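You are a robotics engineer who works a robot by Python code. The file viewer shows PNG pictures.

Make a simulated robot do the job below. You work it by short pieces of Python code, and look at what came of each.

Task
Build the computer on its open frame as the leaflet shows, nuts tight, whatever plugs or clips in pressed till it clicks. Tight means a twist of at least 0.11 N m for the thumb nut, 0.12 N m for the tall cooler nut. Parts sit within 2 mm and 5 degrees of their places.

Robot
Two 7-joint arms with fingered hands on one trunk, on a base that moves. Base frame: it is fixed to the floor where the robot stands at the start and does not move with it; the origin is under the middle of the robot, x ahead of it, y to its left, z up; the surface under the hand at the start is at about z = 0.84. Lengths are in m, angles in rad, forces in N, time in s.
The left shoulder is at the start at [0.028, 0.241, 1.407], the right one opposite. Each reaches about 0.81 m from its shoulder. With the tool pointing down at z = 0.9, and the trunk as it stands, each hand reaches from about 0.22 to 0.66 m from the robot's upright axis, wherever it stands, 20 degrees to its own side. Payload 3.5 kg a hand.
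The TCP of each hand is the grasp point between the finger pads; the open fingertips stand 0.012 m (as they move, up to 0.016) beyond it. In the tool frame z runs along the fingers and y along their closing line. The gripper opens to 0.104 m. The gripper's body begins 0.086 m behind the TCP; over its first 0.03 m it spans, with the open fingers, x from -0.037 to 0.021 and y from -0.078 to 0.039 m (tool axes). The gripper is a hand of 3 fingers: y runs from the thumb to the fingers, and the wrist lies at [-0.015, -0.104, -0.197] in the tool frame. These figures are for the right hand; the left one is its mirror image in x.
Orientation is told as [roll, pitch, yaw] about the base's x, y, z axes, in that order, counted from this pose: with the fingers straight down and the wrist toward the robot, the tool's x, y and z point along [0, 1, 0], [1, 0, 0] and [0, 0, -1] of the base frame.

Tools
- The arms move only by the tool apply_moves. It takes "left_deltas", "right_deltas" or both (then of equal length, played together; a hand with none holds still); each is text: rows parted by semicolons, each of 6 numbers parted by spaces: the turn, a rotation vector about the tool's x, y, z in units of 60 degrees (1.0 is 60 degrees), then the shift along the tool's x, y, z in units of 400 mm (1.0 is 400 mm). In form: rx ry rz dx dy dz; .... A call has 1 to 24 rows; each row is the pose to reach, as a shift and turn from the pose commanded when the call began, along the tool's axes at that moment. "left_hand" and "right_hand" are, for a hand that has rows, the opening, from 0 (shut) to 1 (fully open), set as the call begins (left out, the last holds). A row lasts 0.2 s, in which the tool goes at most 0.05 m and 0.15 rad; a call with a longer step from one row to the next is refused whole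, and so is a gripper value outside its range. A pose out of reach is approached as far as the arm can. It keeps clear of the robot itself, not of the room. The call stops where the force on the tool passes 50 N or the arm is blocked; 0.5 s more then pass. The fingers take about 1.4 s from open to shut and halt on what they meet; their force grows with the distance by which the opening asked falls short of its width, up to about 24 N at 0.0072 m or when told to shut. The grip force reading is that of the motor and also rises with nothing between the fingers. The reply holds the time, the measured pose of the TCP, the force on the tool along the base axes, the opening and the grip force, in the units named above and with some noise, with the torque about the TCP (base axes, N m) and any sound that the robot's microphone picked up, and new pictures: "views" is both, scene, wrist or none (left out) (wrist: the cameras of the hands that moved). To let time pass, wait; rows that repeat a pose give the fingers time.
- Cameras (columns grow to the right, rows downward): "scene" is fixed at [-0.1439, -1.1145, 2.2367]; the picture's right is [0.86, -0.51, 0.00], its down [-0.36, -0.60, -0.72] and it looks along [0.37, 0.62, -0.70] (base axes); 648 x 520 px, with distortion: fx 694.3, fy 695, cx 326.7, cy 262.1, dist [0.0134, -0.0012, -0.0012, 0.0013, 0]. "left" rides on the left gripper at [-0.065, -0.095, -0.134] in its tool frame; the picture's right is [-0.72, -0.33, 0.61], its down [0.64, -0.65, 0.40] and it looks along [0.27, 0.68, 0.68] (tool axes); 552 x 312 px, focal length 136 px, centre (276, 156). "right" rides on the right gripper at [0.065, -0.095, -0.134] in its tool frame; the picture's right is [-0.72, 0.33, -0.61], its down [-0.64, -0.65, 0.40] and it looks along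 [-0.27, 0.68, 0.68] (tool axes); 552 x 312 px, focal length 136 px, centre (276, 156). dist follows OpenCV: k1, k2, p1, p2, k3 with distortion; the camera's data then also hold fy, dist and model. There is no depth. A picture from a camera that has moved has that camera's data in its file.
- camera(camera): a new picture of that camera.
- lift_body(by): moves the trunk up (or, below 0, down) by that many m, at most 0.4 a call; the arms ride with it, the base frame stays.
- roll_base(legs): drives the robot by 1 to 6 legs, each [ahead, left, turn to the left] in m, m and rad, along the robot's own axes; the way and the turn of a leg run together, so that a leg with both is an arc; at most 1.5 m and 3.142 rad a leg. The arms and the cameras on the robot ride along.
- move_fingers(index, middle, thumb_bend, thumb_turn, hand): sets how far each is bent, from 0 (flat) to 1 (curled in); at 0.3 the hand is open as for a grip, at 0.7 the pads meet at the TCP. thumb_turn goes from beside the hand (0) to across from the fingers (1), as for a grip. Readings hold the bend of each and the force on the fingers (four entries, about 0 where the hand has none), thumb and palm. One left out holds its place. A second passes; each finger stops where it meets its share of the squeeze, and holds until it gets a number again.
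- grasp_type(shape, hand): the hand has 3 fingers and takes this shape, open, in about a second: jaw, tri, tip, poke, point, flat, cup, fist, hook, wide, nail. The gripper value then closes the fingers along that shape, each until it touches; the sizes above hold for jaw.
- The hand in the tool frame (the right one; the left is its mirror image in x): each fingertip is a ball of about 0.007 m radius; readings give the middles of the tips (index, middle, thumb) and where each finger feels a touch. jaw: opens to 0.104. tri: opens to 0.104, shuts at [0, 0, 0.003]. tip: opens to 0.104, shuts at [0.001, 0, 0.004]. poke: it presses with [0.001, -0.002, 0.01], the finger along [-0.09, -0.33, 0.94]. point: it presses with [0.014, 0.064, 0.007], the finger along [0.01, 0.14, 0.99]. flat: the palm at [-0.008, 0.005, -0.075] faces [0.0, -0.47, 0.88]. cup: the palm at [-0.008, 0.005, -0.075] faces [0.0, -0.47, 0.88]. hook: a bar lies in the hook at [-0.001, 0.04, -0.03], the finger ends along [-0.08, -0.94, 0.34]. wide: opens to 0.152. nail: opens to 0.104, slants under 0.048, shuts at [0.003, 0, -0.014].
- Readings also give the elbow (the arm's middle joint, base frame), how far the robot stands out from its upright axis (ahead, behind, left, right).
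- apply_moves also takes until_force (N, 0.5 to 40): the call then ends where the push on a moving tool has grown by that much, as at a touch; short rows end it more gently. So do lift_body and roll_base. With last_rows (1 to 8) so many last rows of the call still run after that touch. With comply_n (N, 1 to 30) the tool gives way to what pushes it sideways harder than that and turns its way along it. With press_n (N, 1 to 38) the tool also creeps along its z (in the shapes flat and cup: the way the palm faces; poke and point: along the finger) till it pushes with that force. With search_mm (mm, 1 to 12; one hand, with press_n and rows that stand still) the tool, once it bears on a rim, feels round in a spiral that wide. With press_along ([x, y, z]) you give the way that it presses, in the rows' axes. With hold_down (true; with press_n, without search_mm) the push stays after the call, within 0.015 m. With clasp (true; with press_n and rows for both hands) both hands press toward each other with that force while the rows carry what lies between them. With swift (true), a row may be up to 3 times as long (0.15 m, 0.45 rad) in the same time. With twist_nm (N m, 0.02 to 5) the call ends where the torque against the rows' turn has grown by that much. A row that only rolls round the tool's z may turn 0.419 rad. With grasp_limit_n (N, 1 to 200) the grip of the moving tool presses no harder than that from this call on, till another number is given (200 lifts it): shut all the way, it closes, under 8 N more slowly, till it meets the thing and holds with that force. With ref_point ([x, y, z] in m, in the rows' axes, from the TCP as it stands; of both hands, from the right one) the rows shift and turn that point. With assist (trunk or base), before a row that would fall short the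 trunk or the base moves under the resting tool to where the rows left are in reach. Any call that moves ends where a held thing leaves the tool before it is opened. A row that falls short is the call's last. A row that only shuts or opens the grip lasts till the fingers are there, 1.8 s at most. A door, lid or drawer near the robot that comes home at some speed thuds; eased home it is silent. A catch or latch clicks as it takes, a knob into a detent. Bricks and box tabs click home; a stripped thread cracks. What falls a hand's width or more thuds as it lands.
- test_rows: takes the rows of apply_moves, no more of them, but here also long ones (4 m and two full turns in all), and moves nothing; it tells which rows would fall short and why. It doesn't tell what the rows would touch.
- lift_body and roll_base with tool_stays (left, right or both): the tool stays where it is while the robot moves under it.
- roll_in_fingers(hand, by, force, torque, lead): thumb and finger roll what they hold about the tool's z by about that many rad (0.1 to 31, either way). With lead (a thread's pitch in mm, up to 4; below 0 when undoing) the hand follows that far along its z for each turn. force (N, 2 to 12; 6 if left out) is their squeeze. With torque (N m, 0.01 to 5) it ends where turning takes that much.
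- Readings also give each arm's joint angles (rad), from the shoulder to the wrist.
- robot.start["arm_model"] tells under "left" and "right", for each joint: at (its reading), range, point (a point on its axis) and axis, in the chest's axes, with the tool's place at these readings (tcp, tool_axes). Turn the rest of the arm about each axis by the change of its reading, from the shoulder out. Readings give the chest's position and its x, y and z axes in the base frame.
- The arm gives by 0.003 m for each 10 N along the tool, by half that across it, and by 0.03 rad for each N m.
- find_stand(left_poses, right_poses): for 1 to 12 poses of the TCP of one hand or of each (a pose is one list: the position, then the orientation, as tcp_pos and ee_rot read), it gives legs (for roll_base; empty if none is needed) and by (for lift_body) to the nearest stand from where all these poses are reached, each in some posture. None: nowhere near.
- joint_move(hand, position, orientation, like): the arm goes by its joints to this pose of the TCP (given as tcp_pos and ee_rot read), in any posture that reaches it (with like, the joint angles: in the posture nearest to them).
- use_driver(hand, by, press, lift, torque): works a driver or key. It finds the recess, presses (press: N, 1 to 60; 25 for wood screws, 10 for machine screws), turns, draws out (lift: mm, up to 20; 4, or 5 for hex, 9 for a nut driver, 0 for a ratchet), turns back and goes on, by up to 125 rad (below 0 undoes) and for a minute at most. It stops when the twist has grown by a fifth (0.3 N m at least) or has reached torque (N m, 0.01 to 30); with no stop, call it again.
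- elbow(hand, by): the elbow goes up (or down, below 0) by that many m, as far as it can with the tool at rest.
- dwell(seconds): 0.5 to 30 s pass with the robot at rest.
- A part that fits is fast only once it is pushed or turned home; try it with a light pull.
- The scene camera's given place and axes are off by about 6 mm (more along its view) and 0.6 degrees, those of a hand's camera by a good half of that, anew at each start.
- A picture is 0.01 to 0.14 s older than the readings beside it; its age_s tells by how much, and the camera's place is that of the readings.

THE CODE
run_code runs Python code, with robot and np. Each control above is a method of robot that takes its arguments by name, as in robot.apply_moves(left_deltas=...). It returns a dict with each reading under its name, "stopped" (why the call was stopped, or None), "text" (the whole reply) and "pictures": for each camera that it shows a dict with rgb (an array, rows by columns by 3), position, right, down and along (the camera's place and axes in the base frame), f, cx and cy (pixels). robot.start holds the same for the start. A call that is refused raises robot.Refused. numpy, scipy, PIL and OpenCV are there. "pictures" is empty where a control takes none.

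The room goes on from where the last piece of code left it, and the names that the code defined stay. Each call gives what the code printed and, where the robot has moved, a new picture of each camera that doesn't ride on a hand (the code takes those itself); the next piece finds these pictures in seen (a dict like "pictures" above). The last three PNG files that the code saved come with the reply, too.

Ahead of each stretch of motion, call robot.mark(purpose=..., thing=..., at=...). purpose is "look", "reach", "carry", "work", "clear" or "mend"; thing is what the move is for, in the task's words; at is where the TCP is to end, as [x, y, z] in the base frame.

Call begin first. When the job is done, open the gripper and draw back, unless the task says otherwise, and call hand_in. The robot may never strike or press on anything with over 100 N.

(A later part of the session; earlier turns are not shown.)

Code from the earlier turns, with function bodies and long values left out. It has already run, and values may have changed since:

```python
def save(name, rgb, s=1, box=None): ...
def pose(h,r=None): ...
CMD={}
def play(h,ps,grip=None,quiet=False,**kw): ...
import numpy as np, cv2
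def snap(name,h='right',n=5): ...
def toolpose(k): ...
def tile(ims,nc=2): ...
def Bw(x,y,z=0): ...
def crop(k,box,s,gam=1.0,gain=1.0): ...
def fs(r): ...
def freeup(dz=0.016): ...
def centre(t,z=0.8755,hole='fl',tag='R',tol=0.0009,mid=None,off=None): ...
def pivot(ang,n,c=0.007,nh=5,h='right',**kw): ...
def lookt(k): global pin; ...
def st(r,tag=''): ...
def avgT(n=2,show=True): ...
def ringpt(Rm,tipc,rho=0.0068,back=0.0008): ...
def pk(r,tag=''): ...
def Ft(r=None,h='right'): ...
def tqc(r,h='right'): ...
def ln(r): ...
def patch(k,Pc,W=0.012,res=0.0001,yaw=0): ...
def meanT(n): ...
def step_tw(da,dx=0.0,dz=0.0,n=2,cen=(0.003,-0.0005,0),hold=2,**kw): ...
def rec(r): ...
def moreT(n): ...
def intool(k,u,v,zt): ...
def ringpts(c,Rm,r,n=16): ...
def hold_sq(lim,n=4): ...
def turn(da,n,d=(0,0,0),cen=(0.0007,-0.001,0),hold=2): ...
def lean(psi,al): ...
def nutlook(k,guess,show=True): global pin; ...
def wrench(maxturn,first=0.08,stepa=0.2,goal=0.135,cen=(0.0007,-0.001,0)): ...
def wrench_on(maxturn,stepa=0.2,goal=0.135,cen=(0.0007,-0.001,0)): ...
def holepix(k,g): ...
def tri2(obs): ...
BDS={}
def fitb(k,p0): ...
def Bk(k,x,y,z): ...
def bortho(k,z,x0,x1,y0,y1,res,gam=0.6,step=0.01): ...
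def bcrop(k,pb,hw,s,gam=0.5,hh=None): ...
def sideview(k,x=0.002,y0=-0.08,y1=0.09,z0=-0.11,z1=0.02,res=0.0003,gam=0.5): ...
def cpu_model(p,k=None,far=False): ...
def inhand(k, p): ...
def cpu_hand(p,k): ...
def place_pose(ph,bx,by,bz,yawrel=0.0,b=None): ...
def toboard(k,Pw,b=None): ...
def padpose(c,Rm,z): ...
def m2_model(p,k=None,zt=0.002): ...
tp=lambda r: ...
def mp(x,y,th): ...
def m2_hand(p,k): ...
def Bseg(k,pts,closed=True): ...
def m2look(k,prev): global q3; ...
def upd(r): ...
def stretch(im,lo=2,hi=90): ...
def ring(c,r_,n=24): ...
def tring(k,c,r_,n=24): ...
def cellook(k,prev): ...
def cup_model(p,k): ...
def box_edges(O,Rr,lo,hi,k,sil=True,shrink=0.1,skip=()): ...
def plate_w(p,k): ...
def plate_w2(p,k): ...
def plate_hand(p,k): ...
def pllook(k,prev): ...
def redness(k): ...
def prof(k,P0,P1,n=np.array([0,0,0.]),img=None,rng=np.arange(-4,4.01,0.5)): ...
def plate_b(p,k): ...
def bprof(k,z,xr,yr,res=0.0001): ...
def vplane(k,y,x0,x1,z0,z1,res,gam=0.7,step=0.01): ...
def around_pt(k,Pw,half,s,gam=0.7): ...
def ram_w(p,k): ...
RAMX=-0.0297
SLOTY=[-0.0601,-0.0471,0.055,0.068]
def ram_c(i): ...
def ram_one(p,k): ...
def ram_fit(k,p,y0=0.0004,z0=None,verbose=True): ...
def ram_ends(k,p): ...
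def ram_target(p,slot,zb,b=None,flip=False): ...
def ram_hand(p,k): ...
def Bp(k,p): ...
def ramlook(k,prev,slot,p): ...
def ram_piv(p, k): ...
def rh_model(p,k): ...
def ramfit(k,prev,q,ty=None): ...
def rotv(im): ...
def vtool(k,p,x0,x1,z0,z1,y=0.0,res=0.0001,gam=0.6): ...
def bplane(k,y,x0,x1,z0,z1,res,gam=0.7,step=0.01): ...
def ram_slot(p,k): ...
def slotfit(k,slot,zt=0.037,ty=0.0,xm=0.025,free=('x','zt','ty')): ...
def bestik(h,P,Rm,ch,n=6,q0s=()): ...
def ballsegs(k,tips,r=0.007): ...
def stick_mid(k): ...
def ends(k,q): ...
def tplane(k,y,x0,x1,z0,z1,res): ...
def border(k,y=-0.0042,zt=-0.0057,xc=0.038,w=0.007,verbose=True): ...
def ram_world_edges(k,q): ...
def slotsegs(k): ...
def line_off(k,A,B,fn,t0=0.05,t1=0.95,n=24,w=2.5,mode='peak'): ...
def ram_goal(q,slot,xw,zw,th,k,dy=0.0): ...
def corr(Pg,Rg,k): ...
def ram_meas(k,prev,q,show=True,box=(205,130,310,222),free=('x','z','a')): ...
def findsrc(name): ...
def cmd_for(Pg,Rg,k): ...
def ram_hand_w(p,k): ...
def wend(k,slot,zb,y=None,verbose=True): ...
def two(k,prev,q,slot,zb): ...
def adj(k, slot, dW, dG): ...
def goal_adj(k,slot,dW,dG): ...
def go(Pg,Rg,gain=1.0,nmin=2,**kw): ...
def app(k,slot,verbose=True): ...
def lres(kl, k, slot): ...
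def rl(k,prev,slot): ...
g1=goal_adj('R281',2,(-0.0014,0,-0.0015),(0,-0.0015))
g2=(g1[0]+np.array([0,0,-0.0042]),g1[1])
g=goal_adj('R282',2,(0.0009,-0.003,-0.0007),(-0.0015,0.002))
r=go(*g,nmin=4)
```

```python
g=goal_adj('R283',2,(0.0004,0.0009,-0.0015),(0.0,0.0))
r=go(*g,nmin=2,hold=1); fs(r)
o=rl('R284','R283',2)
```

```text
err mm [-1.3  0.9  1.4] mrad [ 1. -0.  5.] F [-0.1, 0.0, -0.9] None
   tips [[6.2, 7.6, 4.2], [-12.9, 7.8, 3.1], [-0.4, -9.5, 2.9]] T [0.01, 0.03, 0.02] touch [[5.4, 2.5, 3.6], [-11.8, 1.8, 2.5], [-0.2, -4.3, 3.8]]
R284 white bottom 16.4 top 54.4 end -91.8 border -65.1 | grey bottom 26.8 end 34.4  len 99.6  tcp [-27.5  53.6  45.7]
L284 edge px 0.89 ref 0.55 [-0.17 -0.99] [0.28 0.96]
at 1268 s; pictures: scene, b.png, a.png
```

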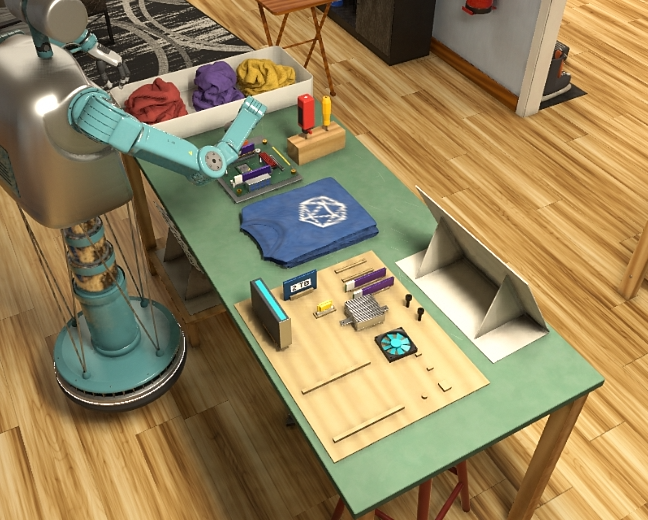

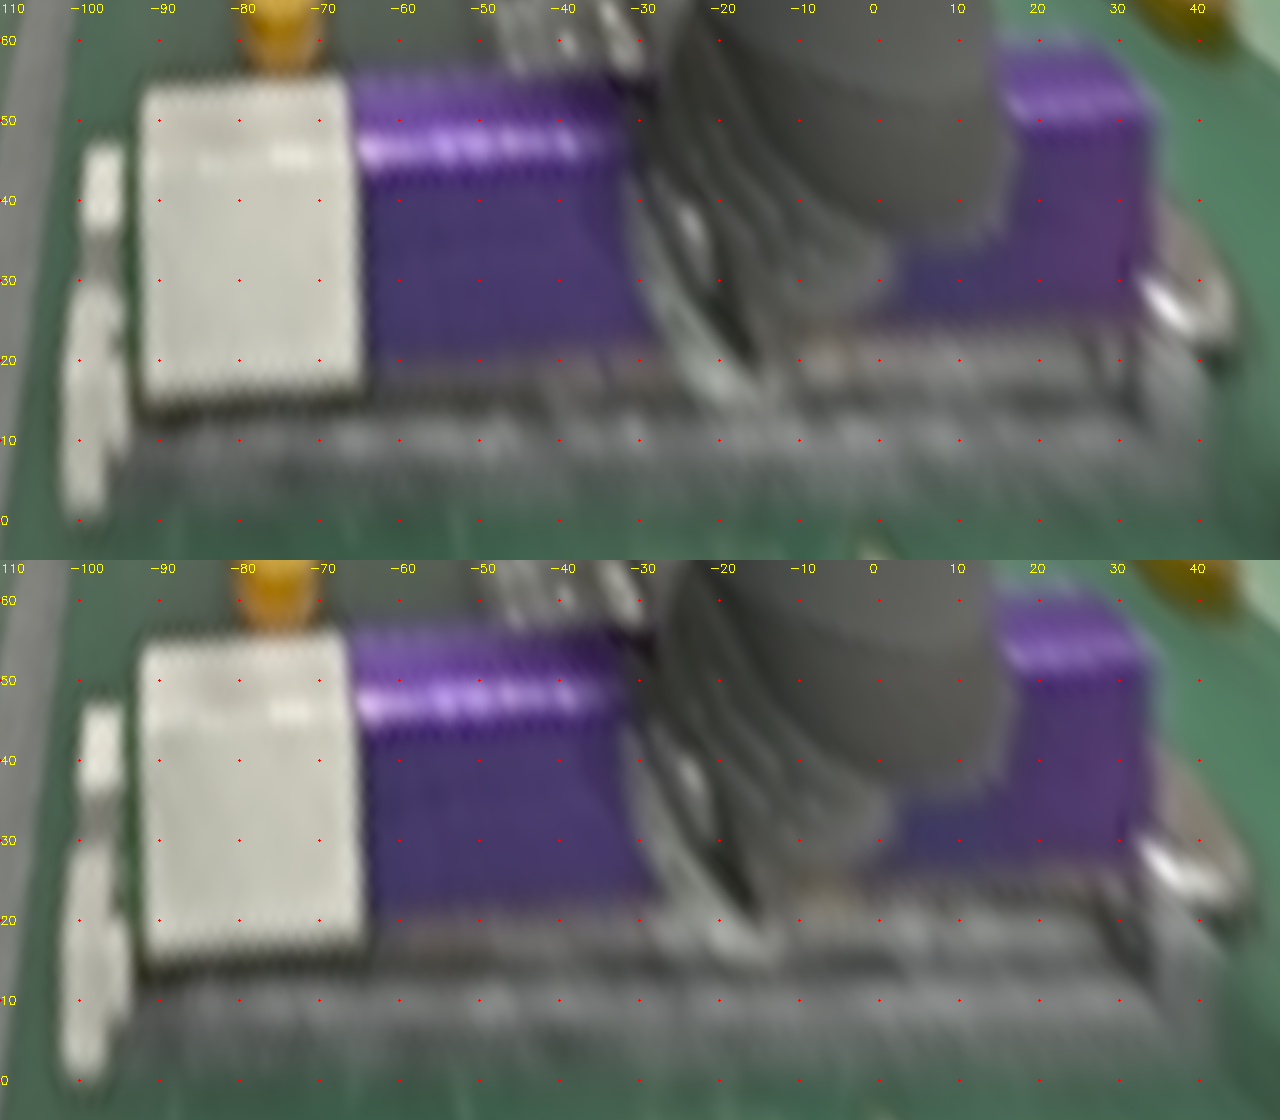

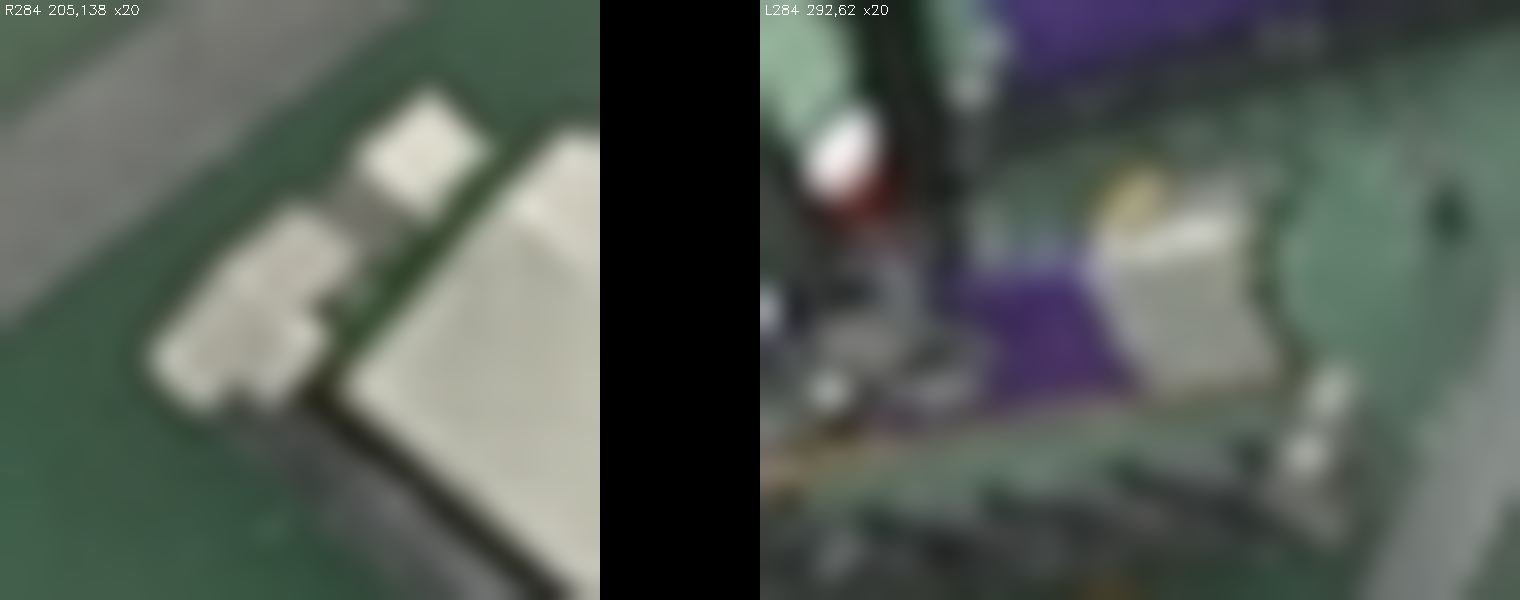

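```python
Ps=[]
for i in range(8):
    c=robot.camera(camera='right'); Ps.append(c['pictures']['right']['position'])
print(np.round(1e3*(np.array(Ps)-np.mean(Ps,0)),2))
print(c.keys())
print('toolpose-pose',np.round(1e3*(toolpose('R284')[0]-pose('right')[0]),2),'cmd-toolpose',np.round(1e3*(CMD['right'][0]-toolpose('R284')[0]),2))
for k in ['R275','R276','R277','R278','R279','R280','R281','R282','R283','R284']:
    b=BDS[k]; print(k,np.round(1e3*toolpose(k)[0],1),np.round([1e3*b['x'],1e3*b['y'],1e3*b['z'],1e3*b['a'],1e3*b['rx'],1e3*b['ry']],1))
print(findsrc('snap')[-1][1]); print(findsrc('fuse')[-1][1]); print(findsrc('fitb')[-1][1]);print(findsrc('play')[-1][1])
```

```text
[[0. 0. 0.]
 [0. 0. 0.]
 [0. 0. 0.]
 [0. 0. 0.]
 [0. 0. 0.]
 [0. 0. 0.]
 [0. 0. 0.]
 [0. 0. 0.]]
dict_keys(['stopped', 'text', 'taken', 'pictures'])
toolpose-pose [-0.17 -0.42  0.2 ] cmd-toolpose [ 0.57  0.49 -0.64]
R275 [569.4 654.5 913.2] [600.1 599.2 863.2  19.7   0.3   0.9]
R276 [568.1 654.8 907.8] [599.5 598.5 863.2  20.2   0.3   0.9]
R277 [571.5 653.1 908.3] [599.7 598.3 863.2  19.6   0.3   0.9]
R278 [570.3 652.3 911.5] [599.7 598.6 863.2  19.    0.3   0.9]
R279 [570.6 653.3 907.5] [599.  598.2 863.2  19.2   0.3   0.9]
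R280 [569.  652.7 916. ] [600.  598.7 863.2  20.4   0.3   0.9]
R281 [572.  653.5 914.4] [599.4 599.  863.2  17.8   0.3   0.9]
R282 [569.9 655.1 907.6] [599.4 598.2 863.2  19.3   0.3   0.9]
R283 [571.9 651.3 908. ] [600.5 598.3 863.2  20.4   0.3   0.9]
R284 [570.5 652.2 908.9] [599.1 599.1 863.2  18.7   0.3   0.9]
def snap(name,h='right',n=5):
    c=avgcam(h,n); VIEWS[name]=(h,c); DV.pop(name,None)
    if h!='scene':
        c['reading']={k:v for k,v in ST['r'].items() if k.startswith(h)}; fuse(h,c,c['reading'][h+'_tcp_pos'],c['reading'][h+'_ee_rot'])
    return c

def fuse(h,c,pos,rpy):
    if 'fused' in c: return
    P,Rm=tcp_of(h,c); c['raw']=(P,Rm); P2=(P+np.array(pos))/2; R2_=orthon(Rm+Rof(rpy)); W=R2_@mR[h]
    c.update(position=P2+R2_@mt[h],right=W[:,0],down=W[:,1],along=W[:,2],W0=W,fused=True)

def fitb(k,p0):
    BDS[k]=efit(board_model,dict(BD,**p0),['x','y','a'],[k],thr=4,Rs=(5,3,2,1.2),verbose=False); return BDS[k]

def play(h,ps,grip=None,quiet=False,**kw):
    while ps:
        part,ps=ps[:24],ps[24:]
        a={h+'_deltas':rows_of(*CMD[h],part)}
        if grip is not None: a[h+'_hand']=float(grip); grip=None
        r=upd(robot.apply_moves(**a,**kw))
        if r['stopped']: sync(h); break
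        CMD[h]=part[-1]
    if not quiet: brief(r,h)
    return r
at 1268 s; pictures: none, as the robot has not moved
```

```python
ws=[adj('R284',2,(dx,dy,dz),(0.0003,0.0)) for dx,dy,dz in [(-0.0004,0.0008,-0.0003),(-0.0009,0.0016,-0.0006),(-0.0013,0.0024,-0.0009),(-0.0016,0.0032,-0.001),(-0.0019,0.0036,-0.001),(-0.0019,0.0036,-0.001)]]
r=play('right',ws,quiet=True); fs(r); print(r['right_wrist_force'])
o=rl('R285','R284',2)
```

```text
tips [[6.2, 7.6, 4.2], [-12.9, 7.8, 3.1], [-0.4, -9.5, 2.9]] T [-0.06, -0.02, 0.04] touch [[6.0, 2.8, 3.9], [-11.5, 2.6, 2.5], [-0.6, -4.5, 2.8]]
[1.5, -0.2, 0.7]
R285 white bottom 21.7 top 58.0 end -91.9 border -66.3 | grey bottom 32.3 end 30.4  len 96.8  tcp [-28.5  56.8  45.3]
L285 edge px -0.04 ref 0.54 [-0.17 -0.99] [0.28 0.96]
at 1269 s; pictures: scene, b.png, a.png
```

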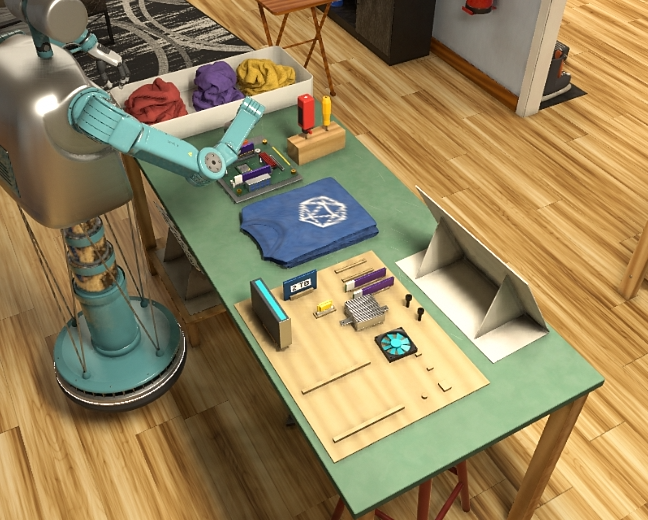

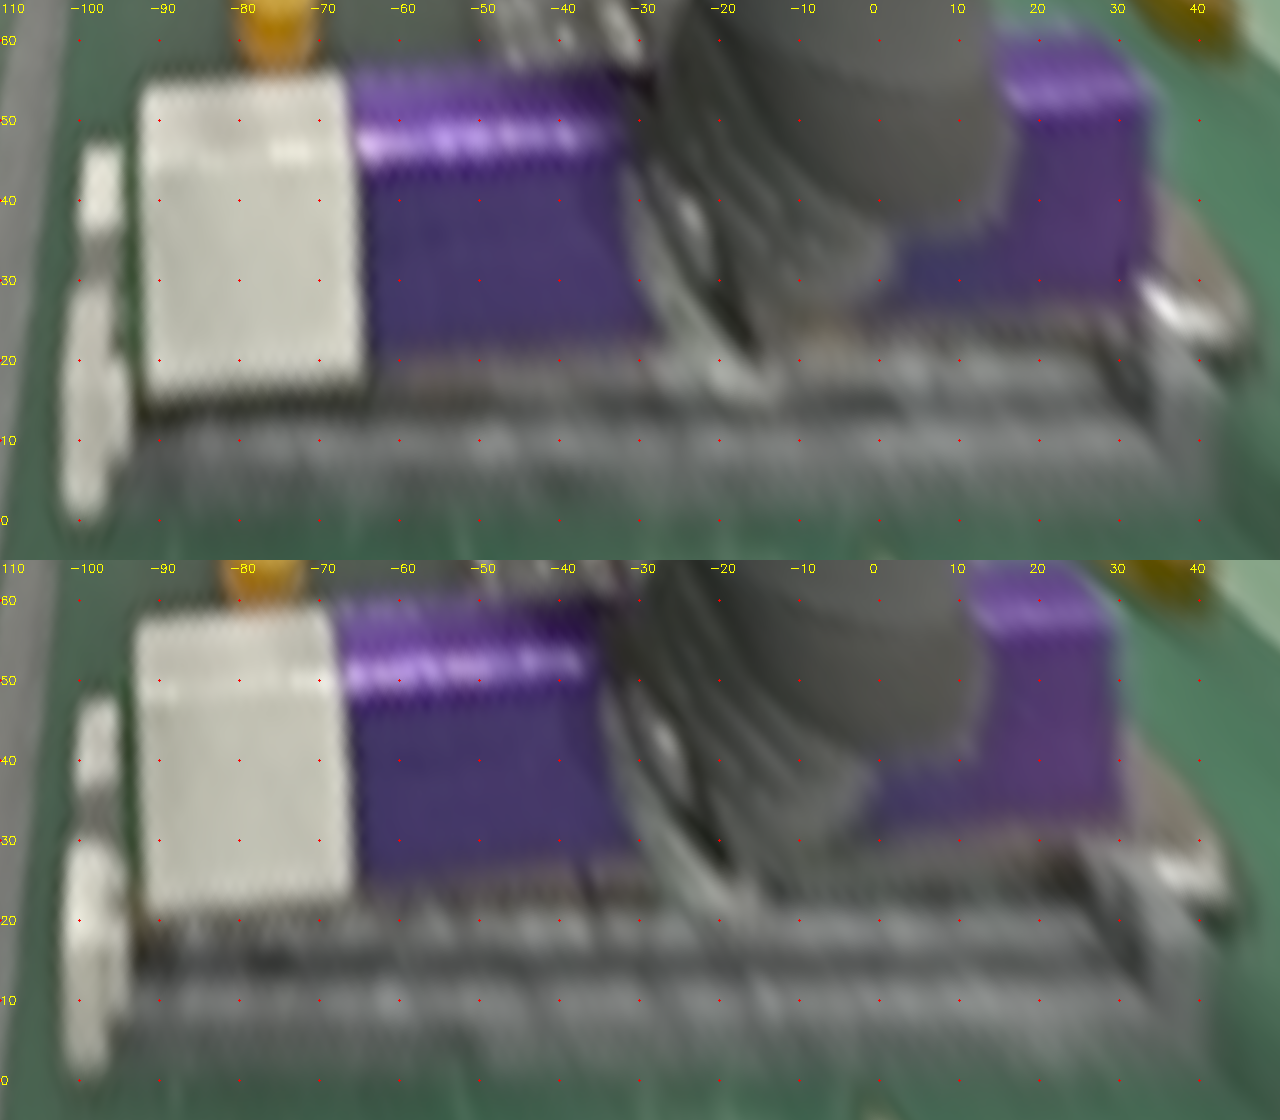

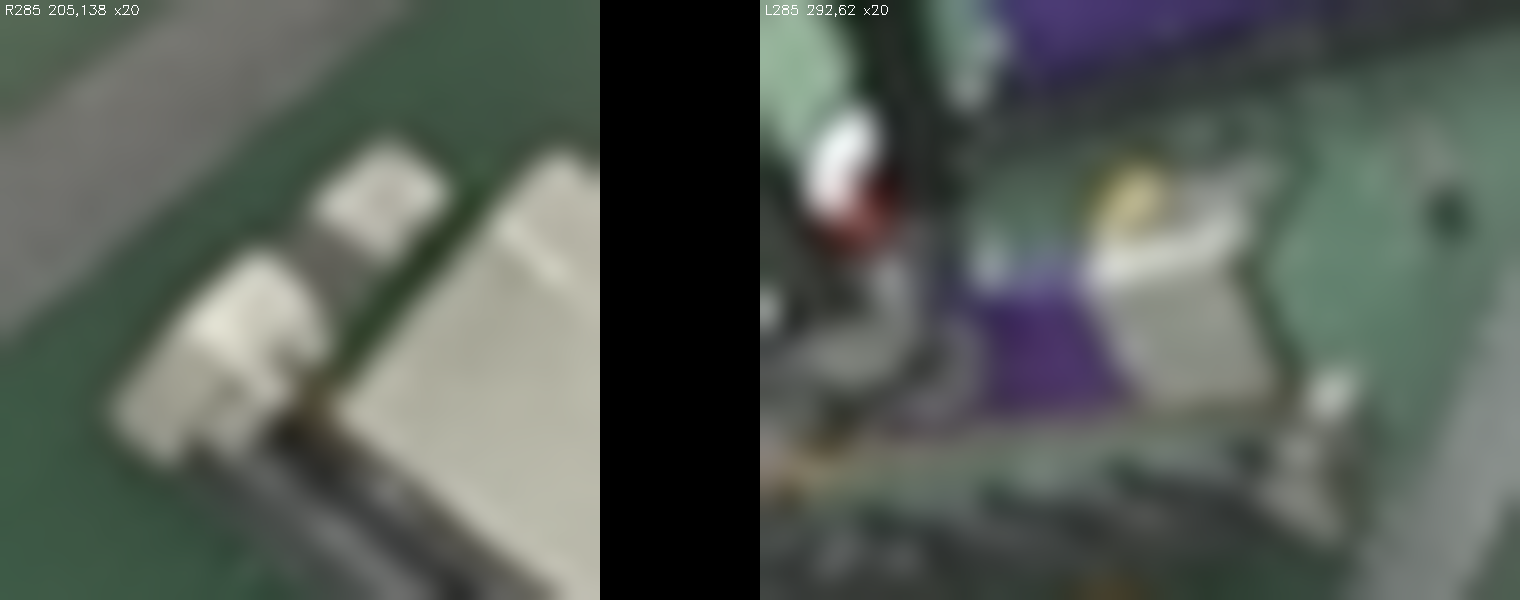

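```python
ws=[adj('R285',2,(dx,dy,0.0),(dy*0.5,0.0)) for dx,dy in [(-0.0004,-0.0002),(-0.0007,-0.0005),(-0.0008,-0.0009),(-0.0009,-0.0013),(-0.0009,-0.0017),(-0.0009,-0.0017)]]
r=play('right',ws,quiet=True); fs(r); print(r['right_wrist_force'])
o=rl('R286','R285',2)
```

```text
tips [[4.4, 8.2, 4.2], [-12.9, 7.8, 3.1], [-1.0, -8.7, 2.9]] T [0.01, -0.01, -0.03] touch [[6.0, 2.7, 3.4], [-11.6, 2.0, 2.8], [-0.9, -4.4, 3.4]]
[4.2, 0.6, 0.7]
R286 white bottom 20.5 top 56.8 end -92.1 border -66.1 | grey bottom 29.4 end 33.5  len 99.6  tcp [-29.   55.3  45.4]
L286 edge px 0.00 ref 0.55 [-0.17 -0.99] [0.28 0.96]
at 1270 s; pictures: scene, b.png, a.png
```

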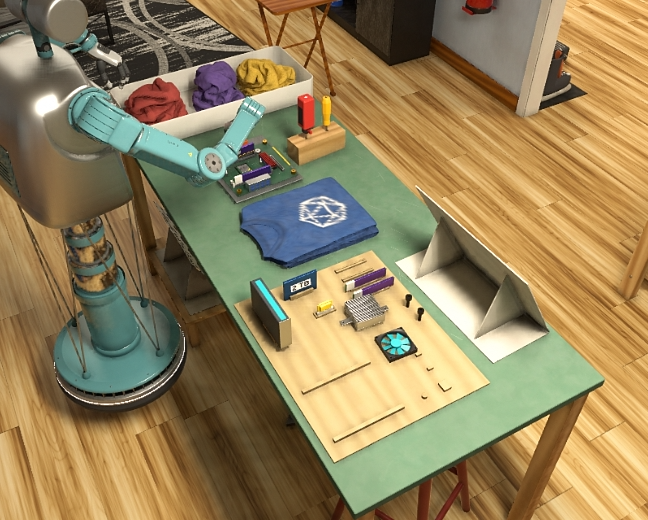

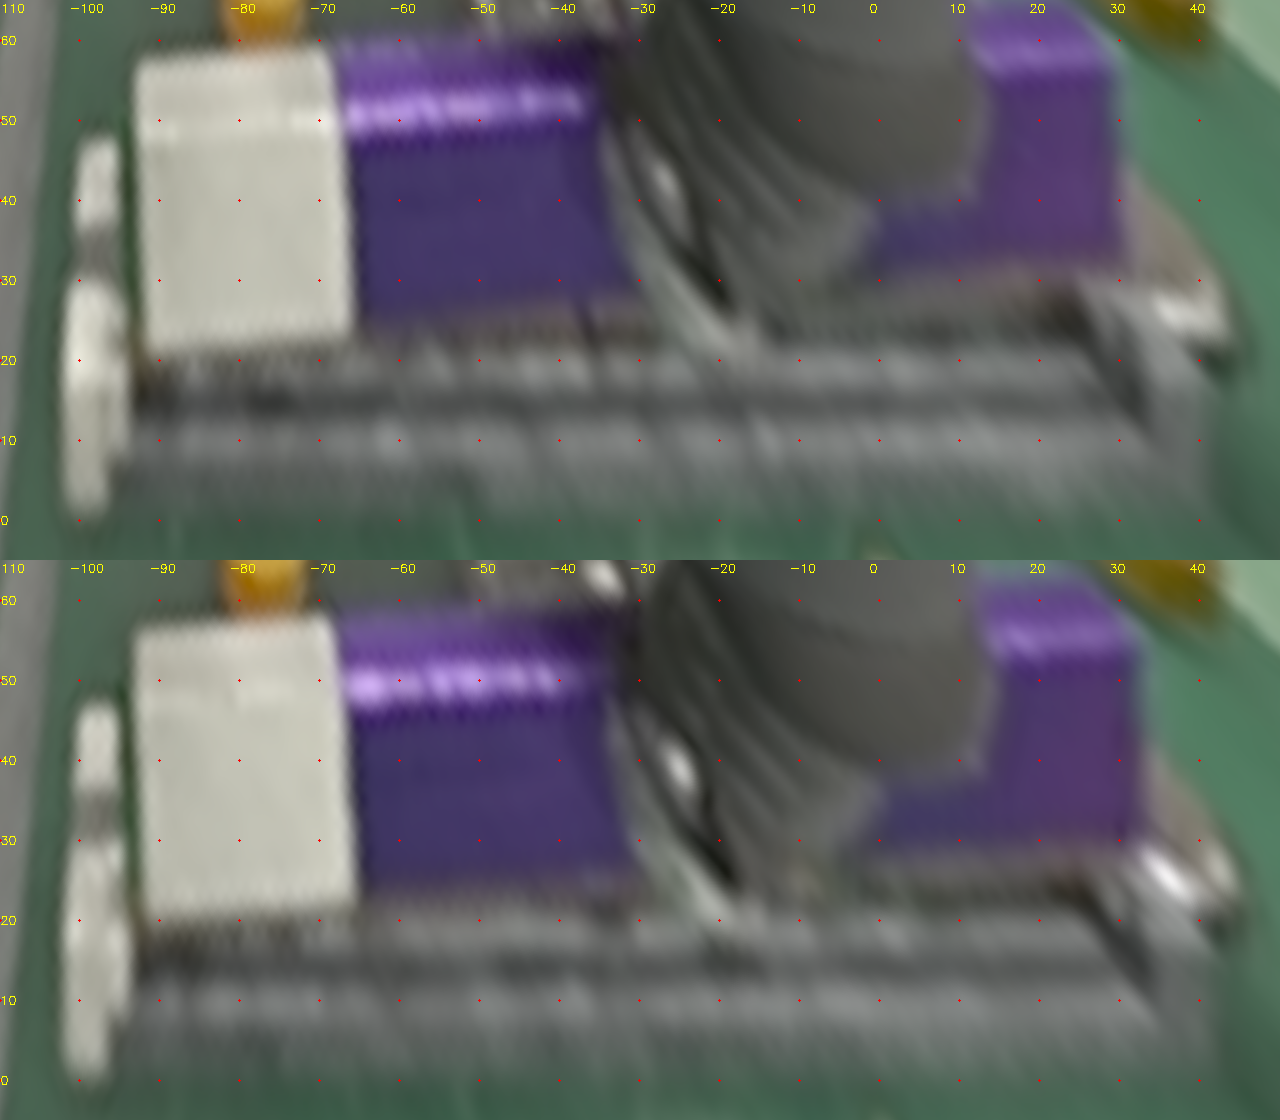

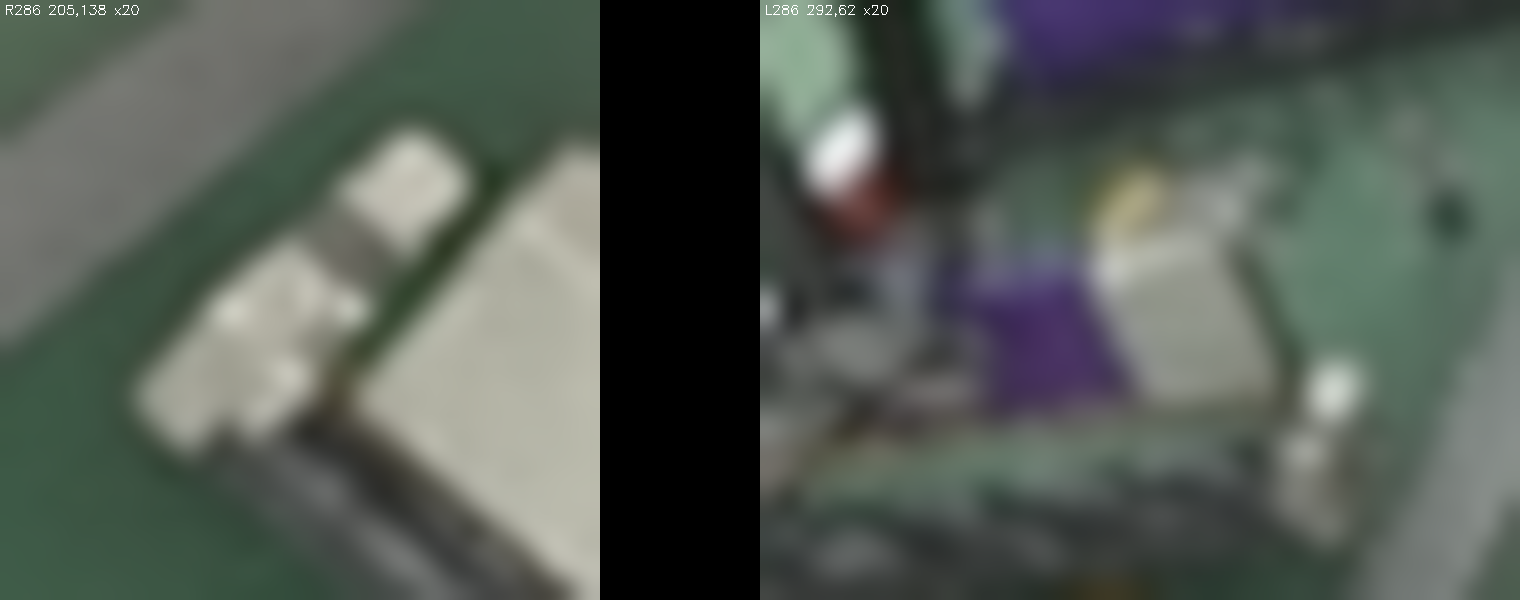

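```python
ws=[adj('R286',2,(dx,dy,dz),(-dy*0.5,dz*0.3)) for dx,dy,dz in [(0.0003,-0.0003,0.0005),(0.0006,-0.0006,0.001),(0.0007,-0.0009,0.0016),(0.0007,-0.001,0.0022),(0.0007,-0.001,0.0022),(0.0007,-0.001,0.0022)]]
r=play('right',ws,quiet=True); fs(r); print(r['right_wrist_force'],r.get('right_mean force'))
o=rl('R287','R286',2)
```

```text
tips [[4.4, 8.2, 4.2], [-12.9, 7.8, 3.1], [-1.0, -8.7, 2.9]] T [-0.05, 0.0, -0.03] touch [[6.3, 3.3, 3.5], [-10.6, 1.7, 3.2], [-0.9, -3.6, 3.1]]
[2.0, 0.3, 0.6] [3.05, 0.33, 0.34]
R287 white bottom 20.4 top 56.9 end -92.1 border -66.1 | grey bottom 29.4 end 33.1  len 99.2  tcp [-28.9  55.3  45.4]
L287 edge px -0.09 ref 0.69 [-0.17 -0.99] [0.28 0.96]
at 1271 s; pictures: scene, b.png, a.png
```

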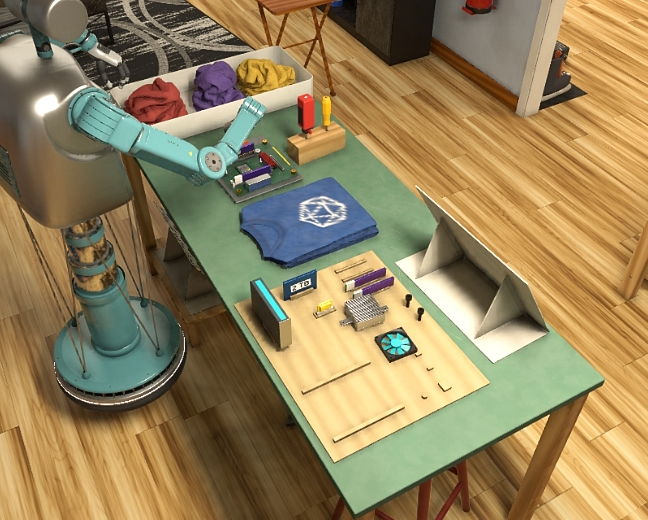

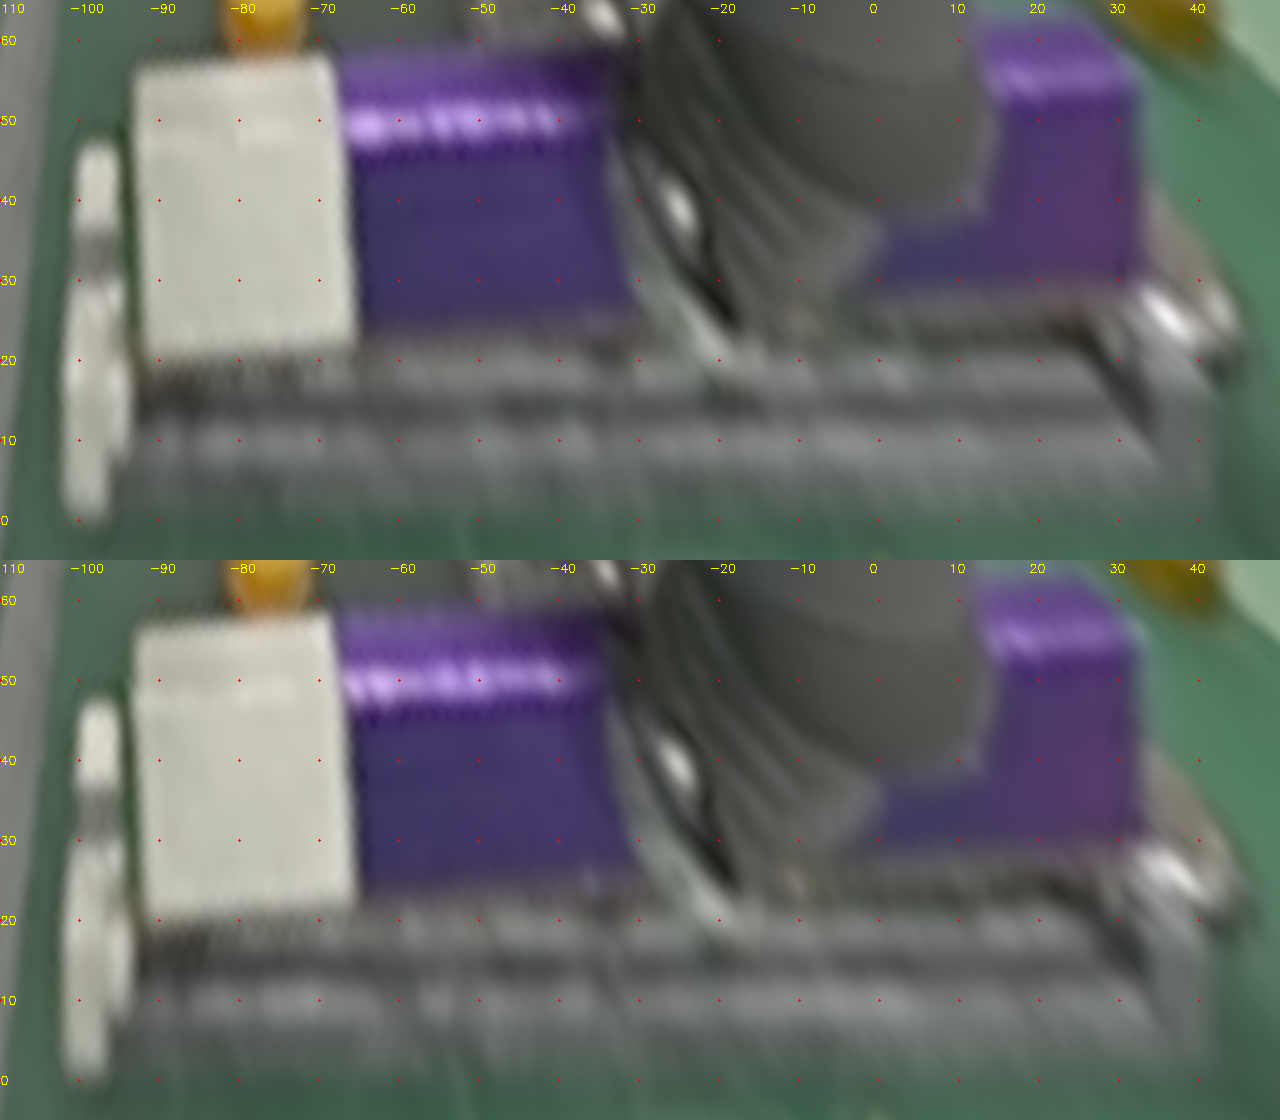

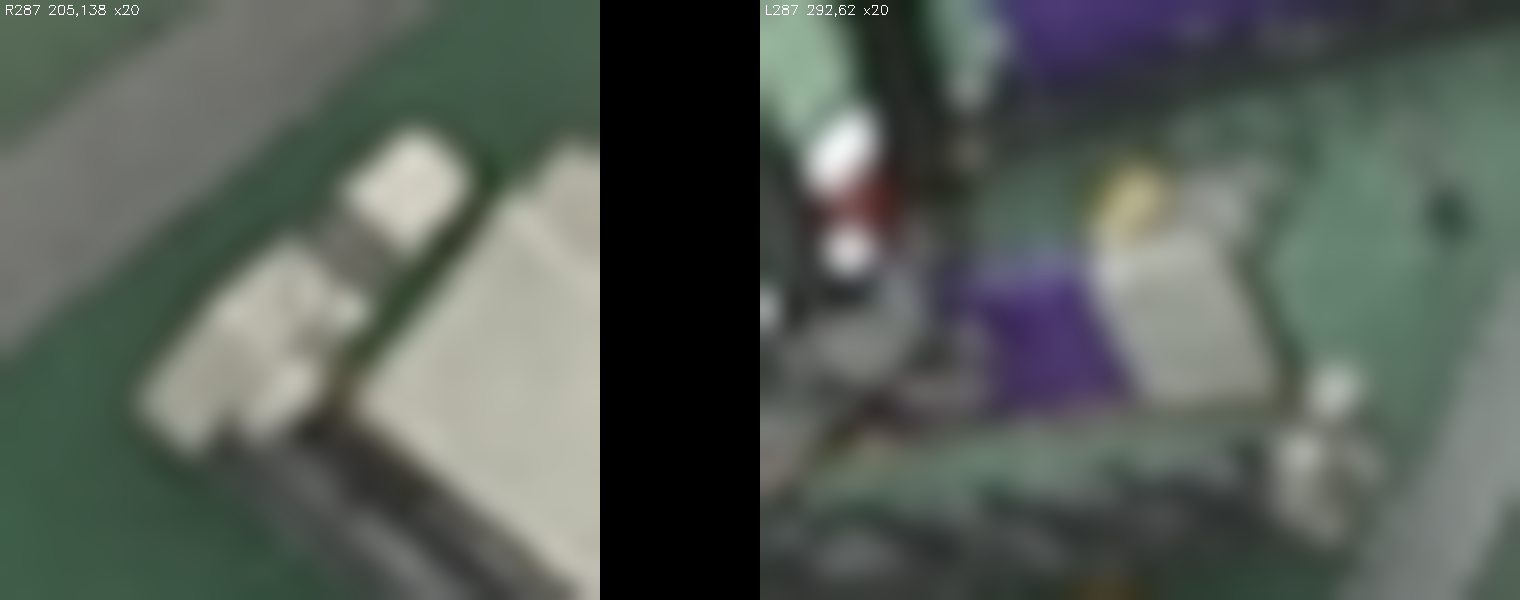

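```python
ws=[adj('R287',2,(dx,dy,dz),(0,dz*0.5)) for dx,dy,dz in [(0.0001,0,0.0007),(0.0002,0,0.0014),(0.0003,0,0.002),(0.0003,0,0.002),(0.0003,0,0.002),(0.0003,0,0.002)]]
r=play('right',ws,quiet=True); fs(r); print(r['right_wrist_force'],r.get('right_mean force'))
o=rl('R288','R287',2)
```

```text
tips [[4.4, 8.2, 4.2], [-12.9, 7.8, 3.1], [0.6, -9.0, 2.9]] T [0.01, -0.02, 0.0] touch [[6.4, 3.1, 3.4], [-11.3, 2.4, 2.6], [-0.6, -3.9, 2.4]]
[0.5, 0.0, -0.6] [1.44, 0.34, 0.17]
R288 white bottom 20.8 top 57.4 end -92.2 border -66.3 | grey bottom 30.3 end 33.8  len 100.1  tcp [-29.1  54.9  47.1]
L288 edge px 0.08 ref 0.61 [-0.17 -0.99] [0.28 0.96]
at 1273 s; pictures: scene, b.png, a.png
```

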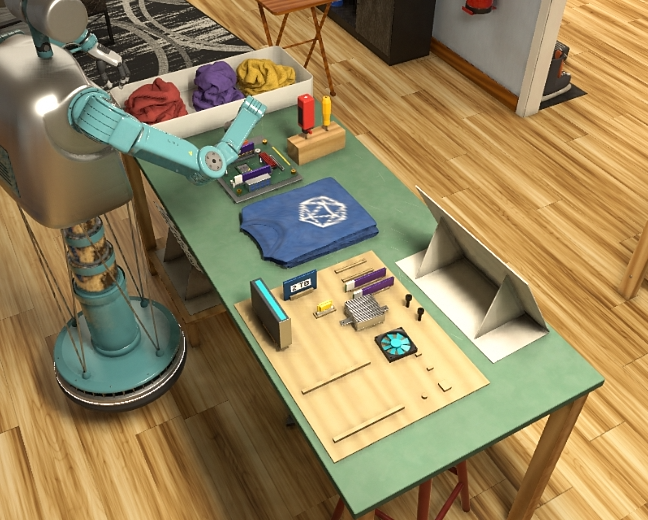

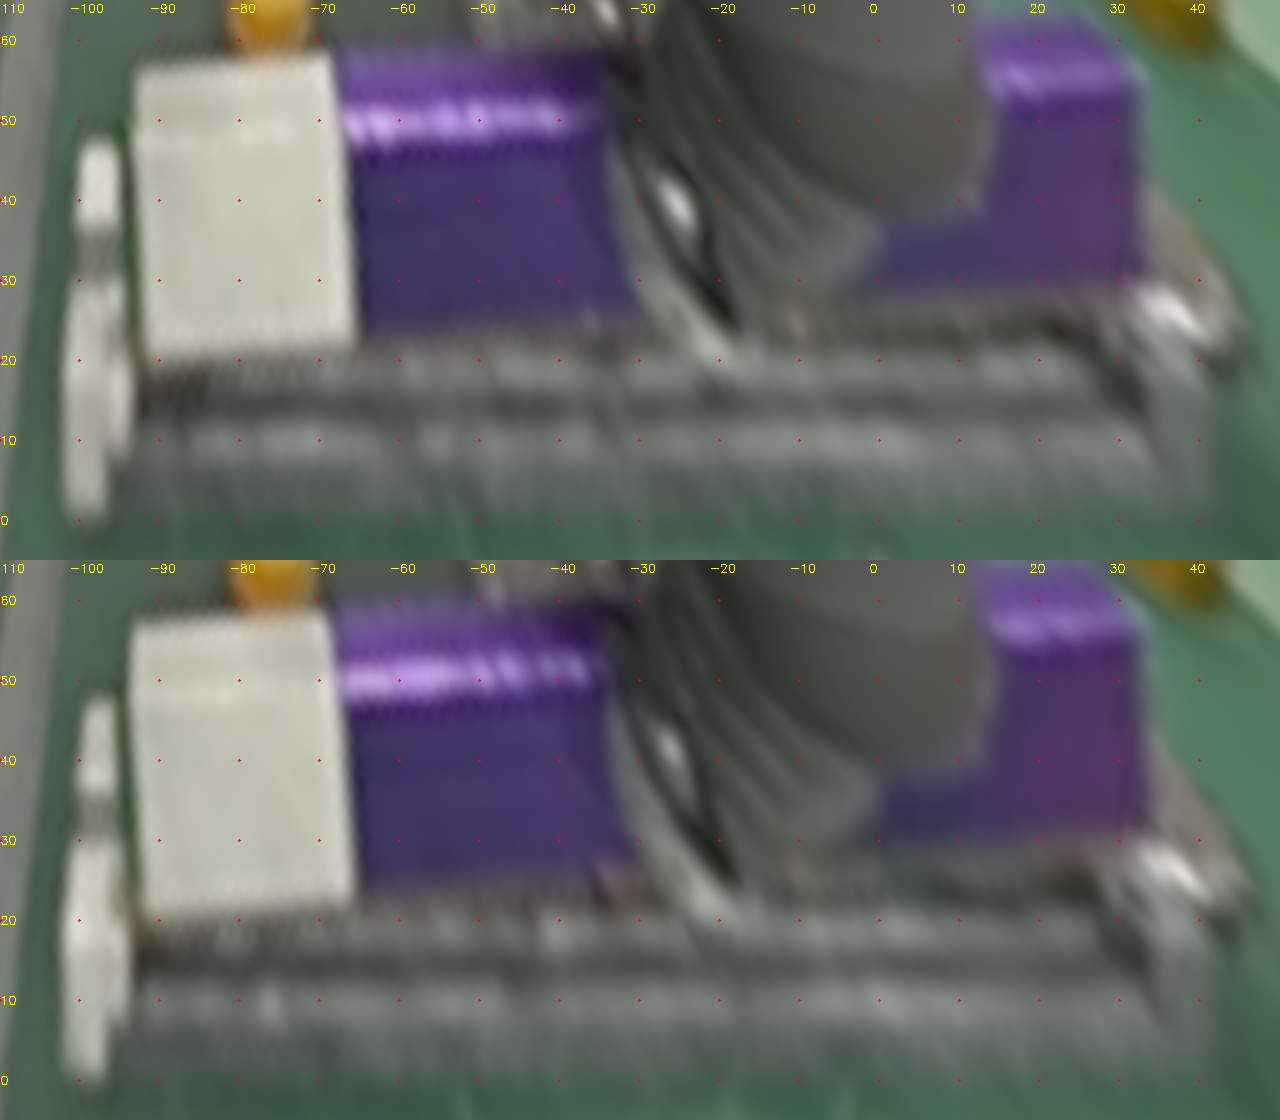

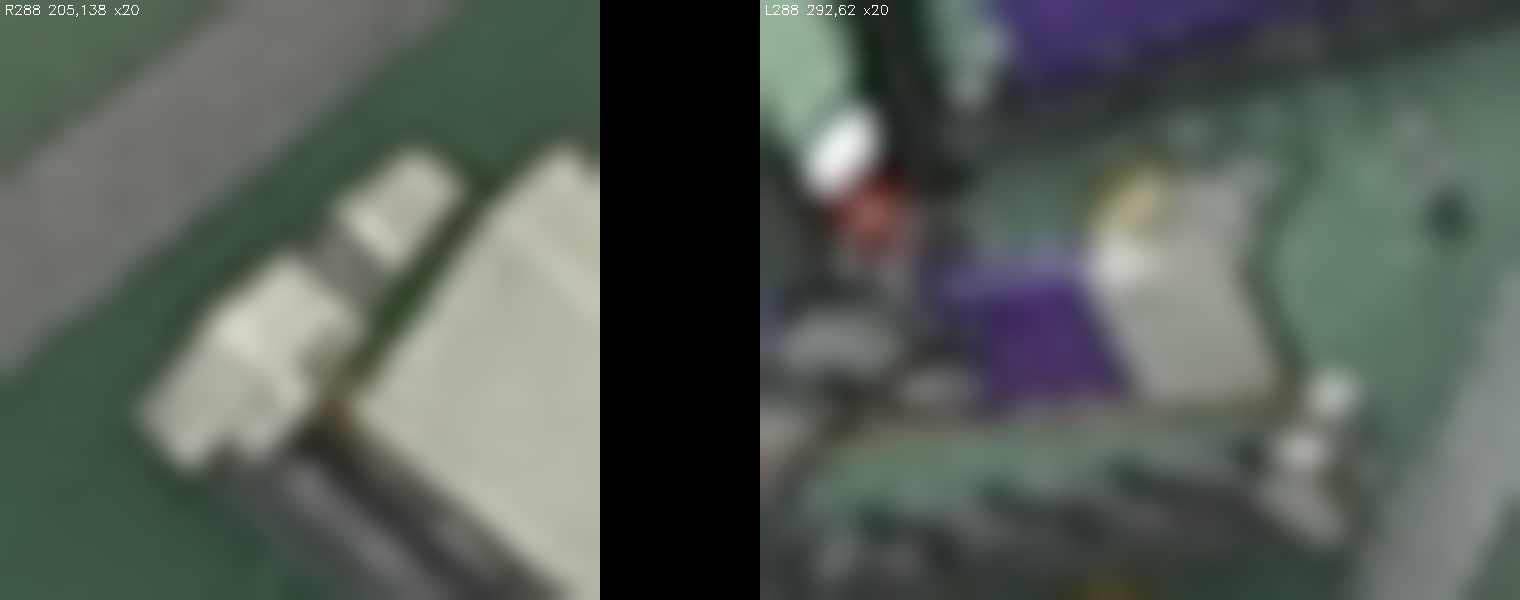

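```python
ws=[adj('R288',2,(dx,dy,dz),(-dy*0.5,dz*0.3)) for dx,dy,dz in [(-0.0001,-0.0002,0.0007),(-0.0002,-0.0004,0.0014),(-0.0004,-0.0006,0.002),(-0.0004,-0.0006,0.002),(-0.0004,-0.0006,0.002),(-0.0004,-0.0006,0.002)]]
r=play('right',ws,quiet=True); fs(r); print(r['right_wrist_force'],r.get('right_mean force'))
o=rl('R289','R288',2)
```

```text
tips [[4.4, 8.2, 4.2], [-12.9, 7.8, 3.1], [0.6, -9.0, 2.9]] T [0.0, -0.05, 0.02] touch [[6.5, 3.8, 4.3], [-11.3, 2.3, 2.7], [-1.4, -3.8, 2.6]]
[2.2, -0.2, 0.2] [1.34, 0.05, -0.89]
R289 white bottom 20.8 top 57.8 end -92.3 border -66.2 | grey bottom 33.9 end 32.4  len 98.6  tcp [-29.4  54.6  49.1]
L289 edge px 0.74 ref 0.50 [-0.17 -0.99] [0.28 0.96]
at 1274 s; pictures: scene, b.png, a.png
```

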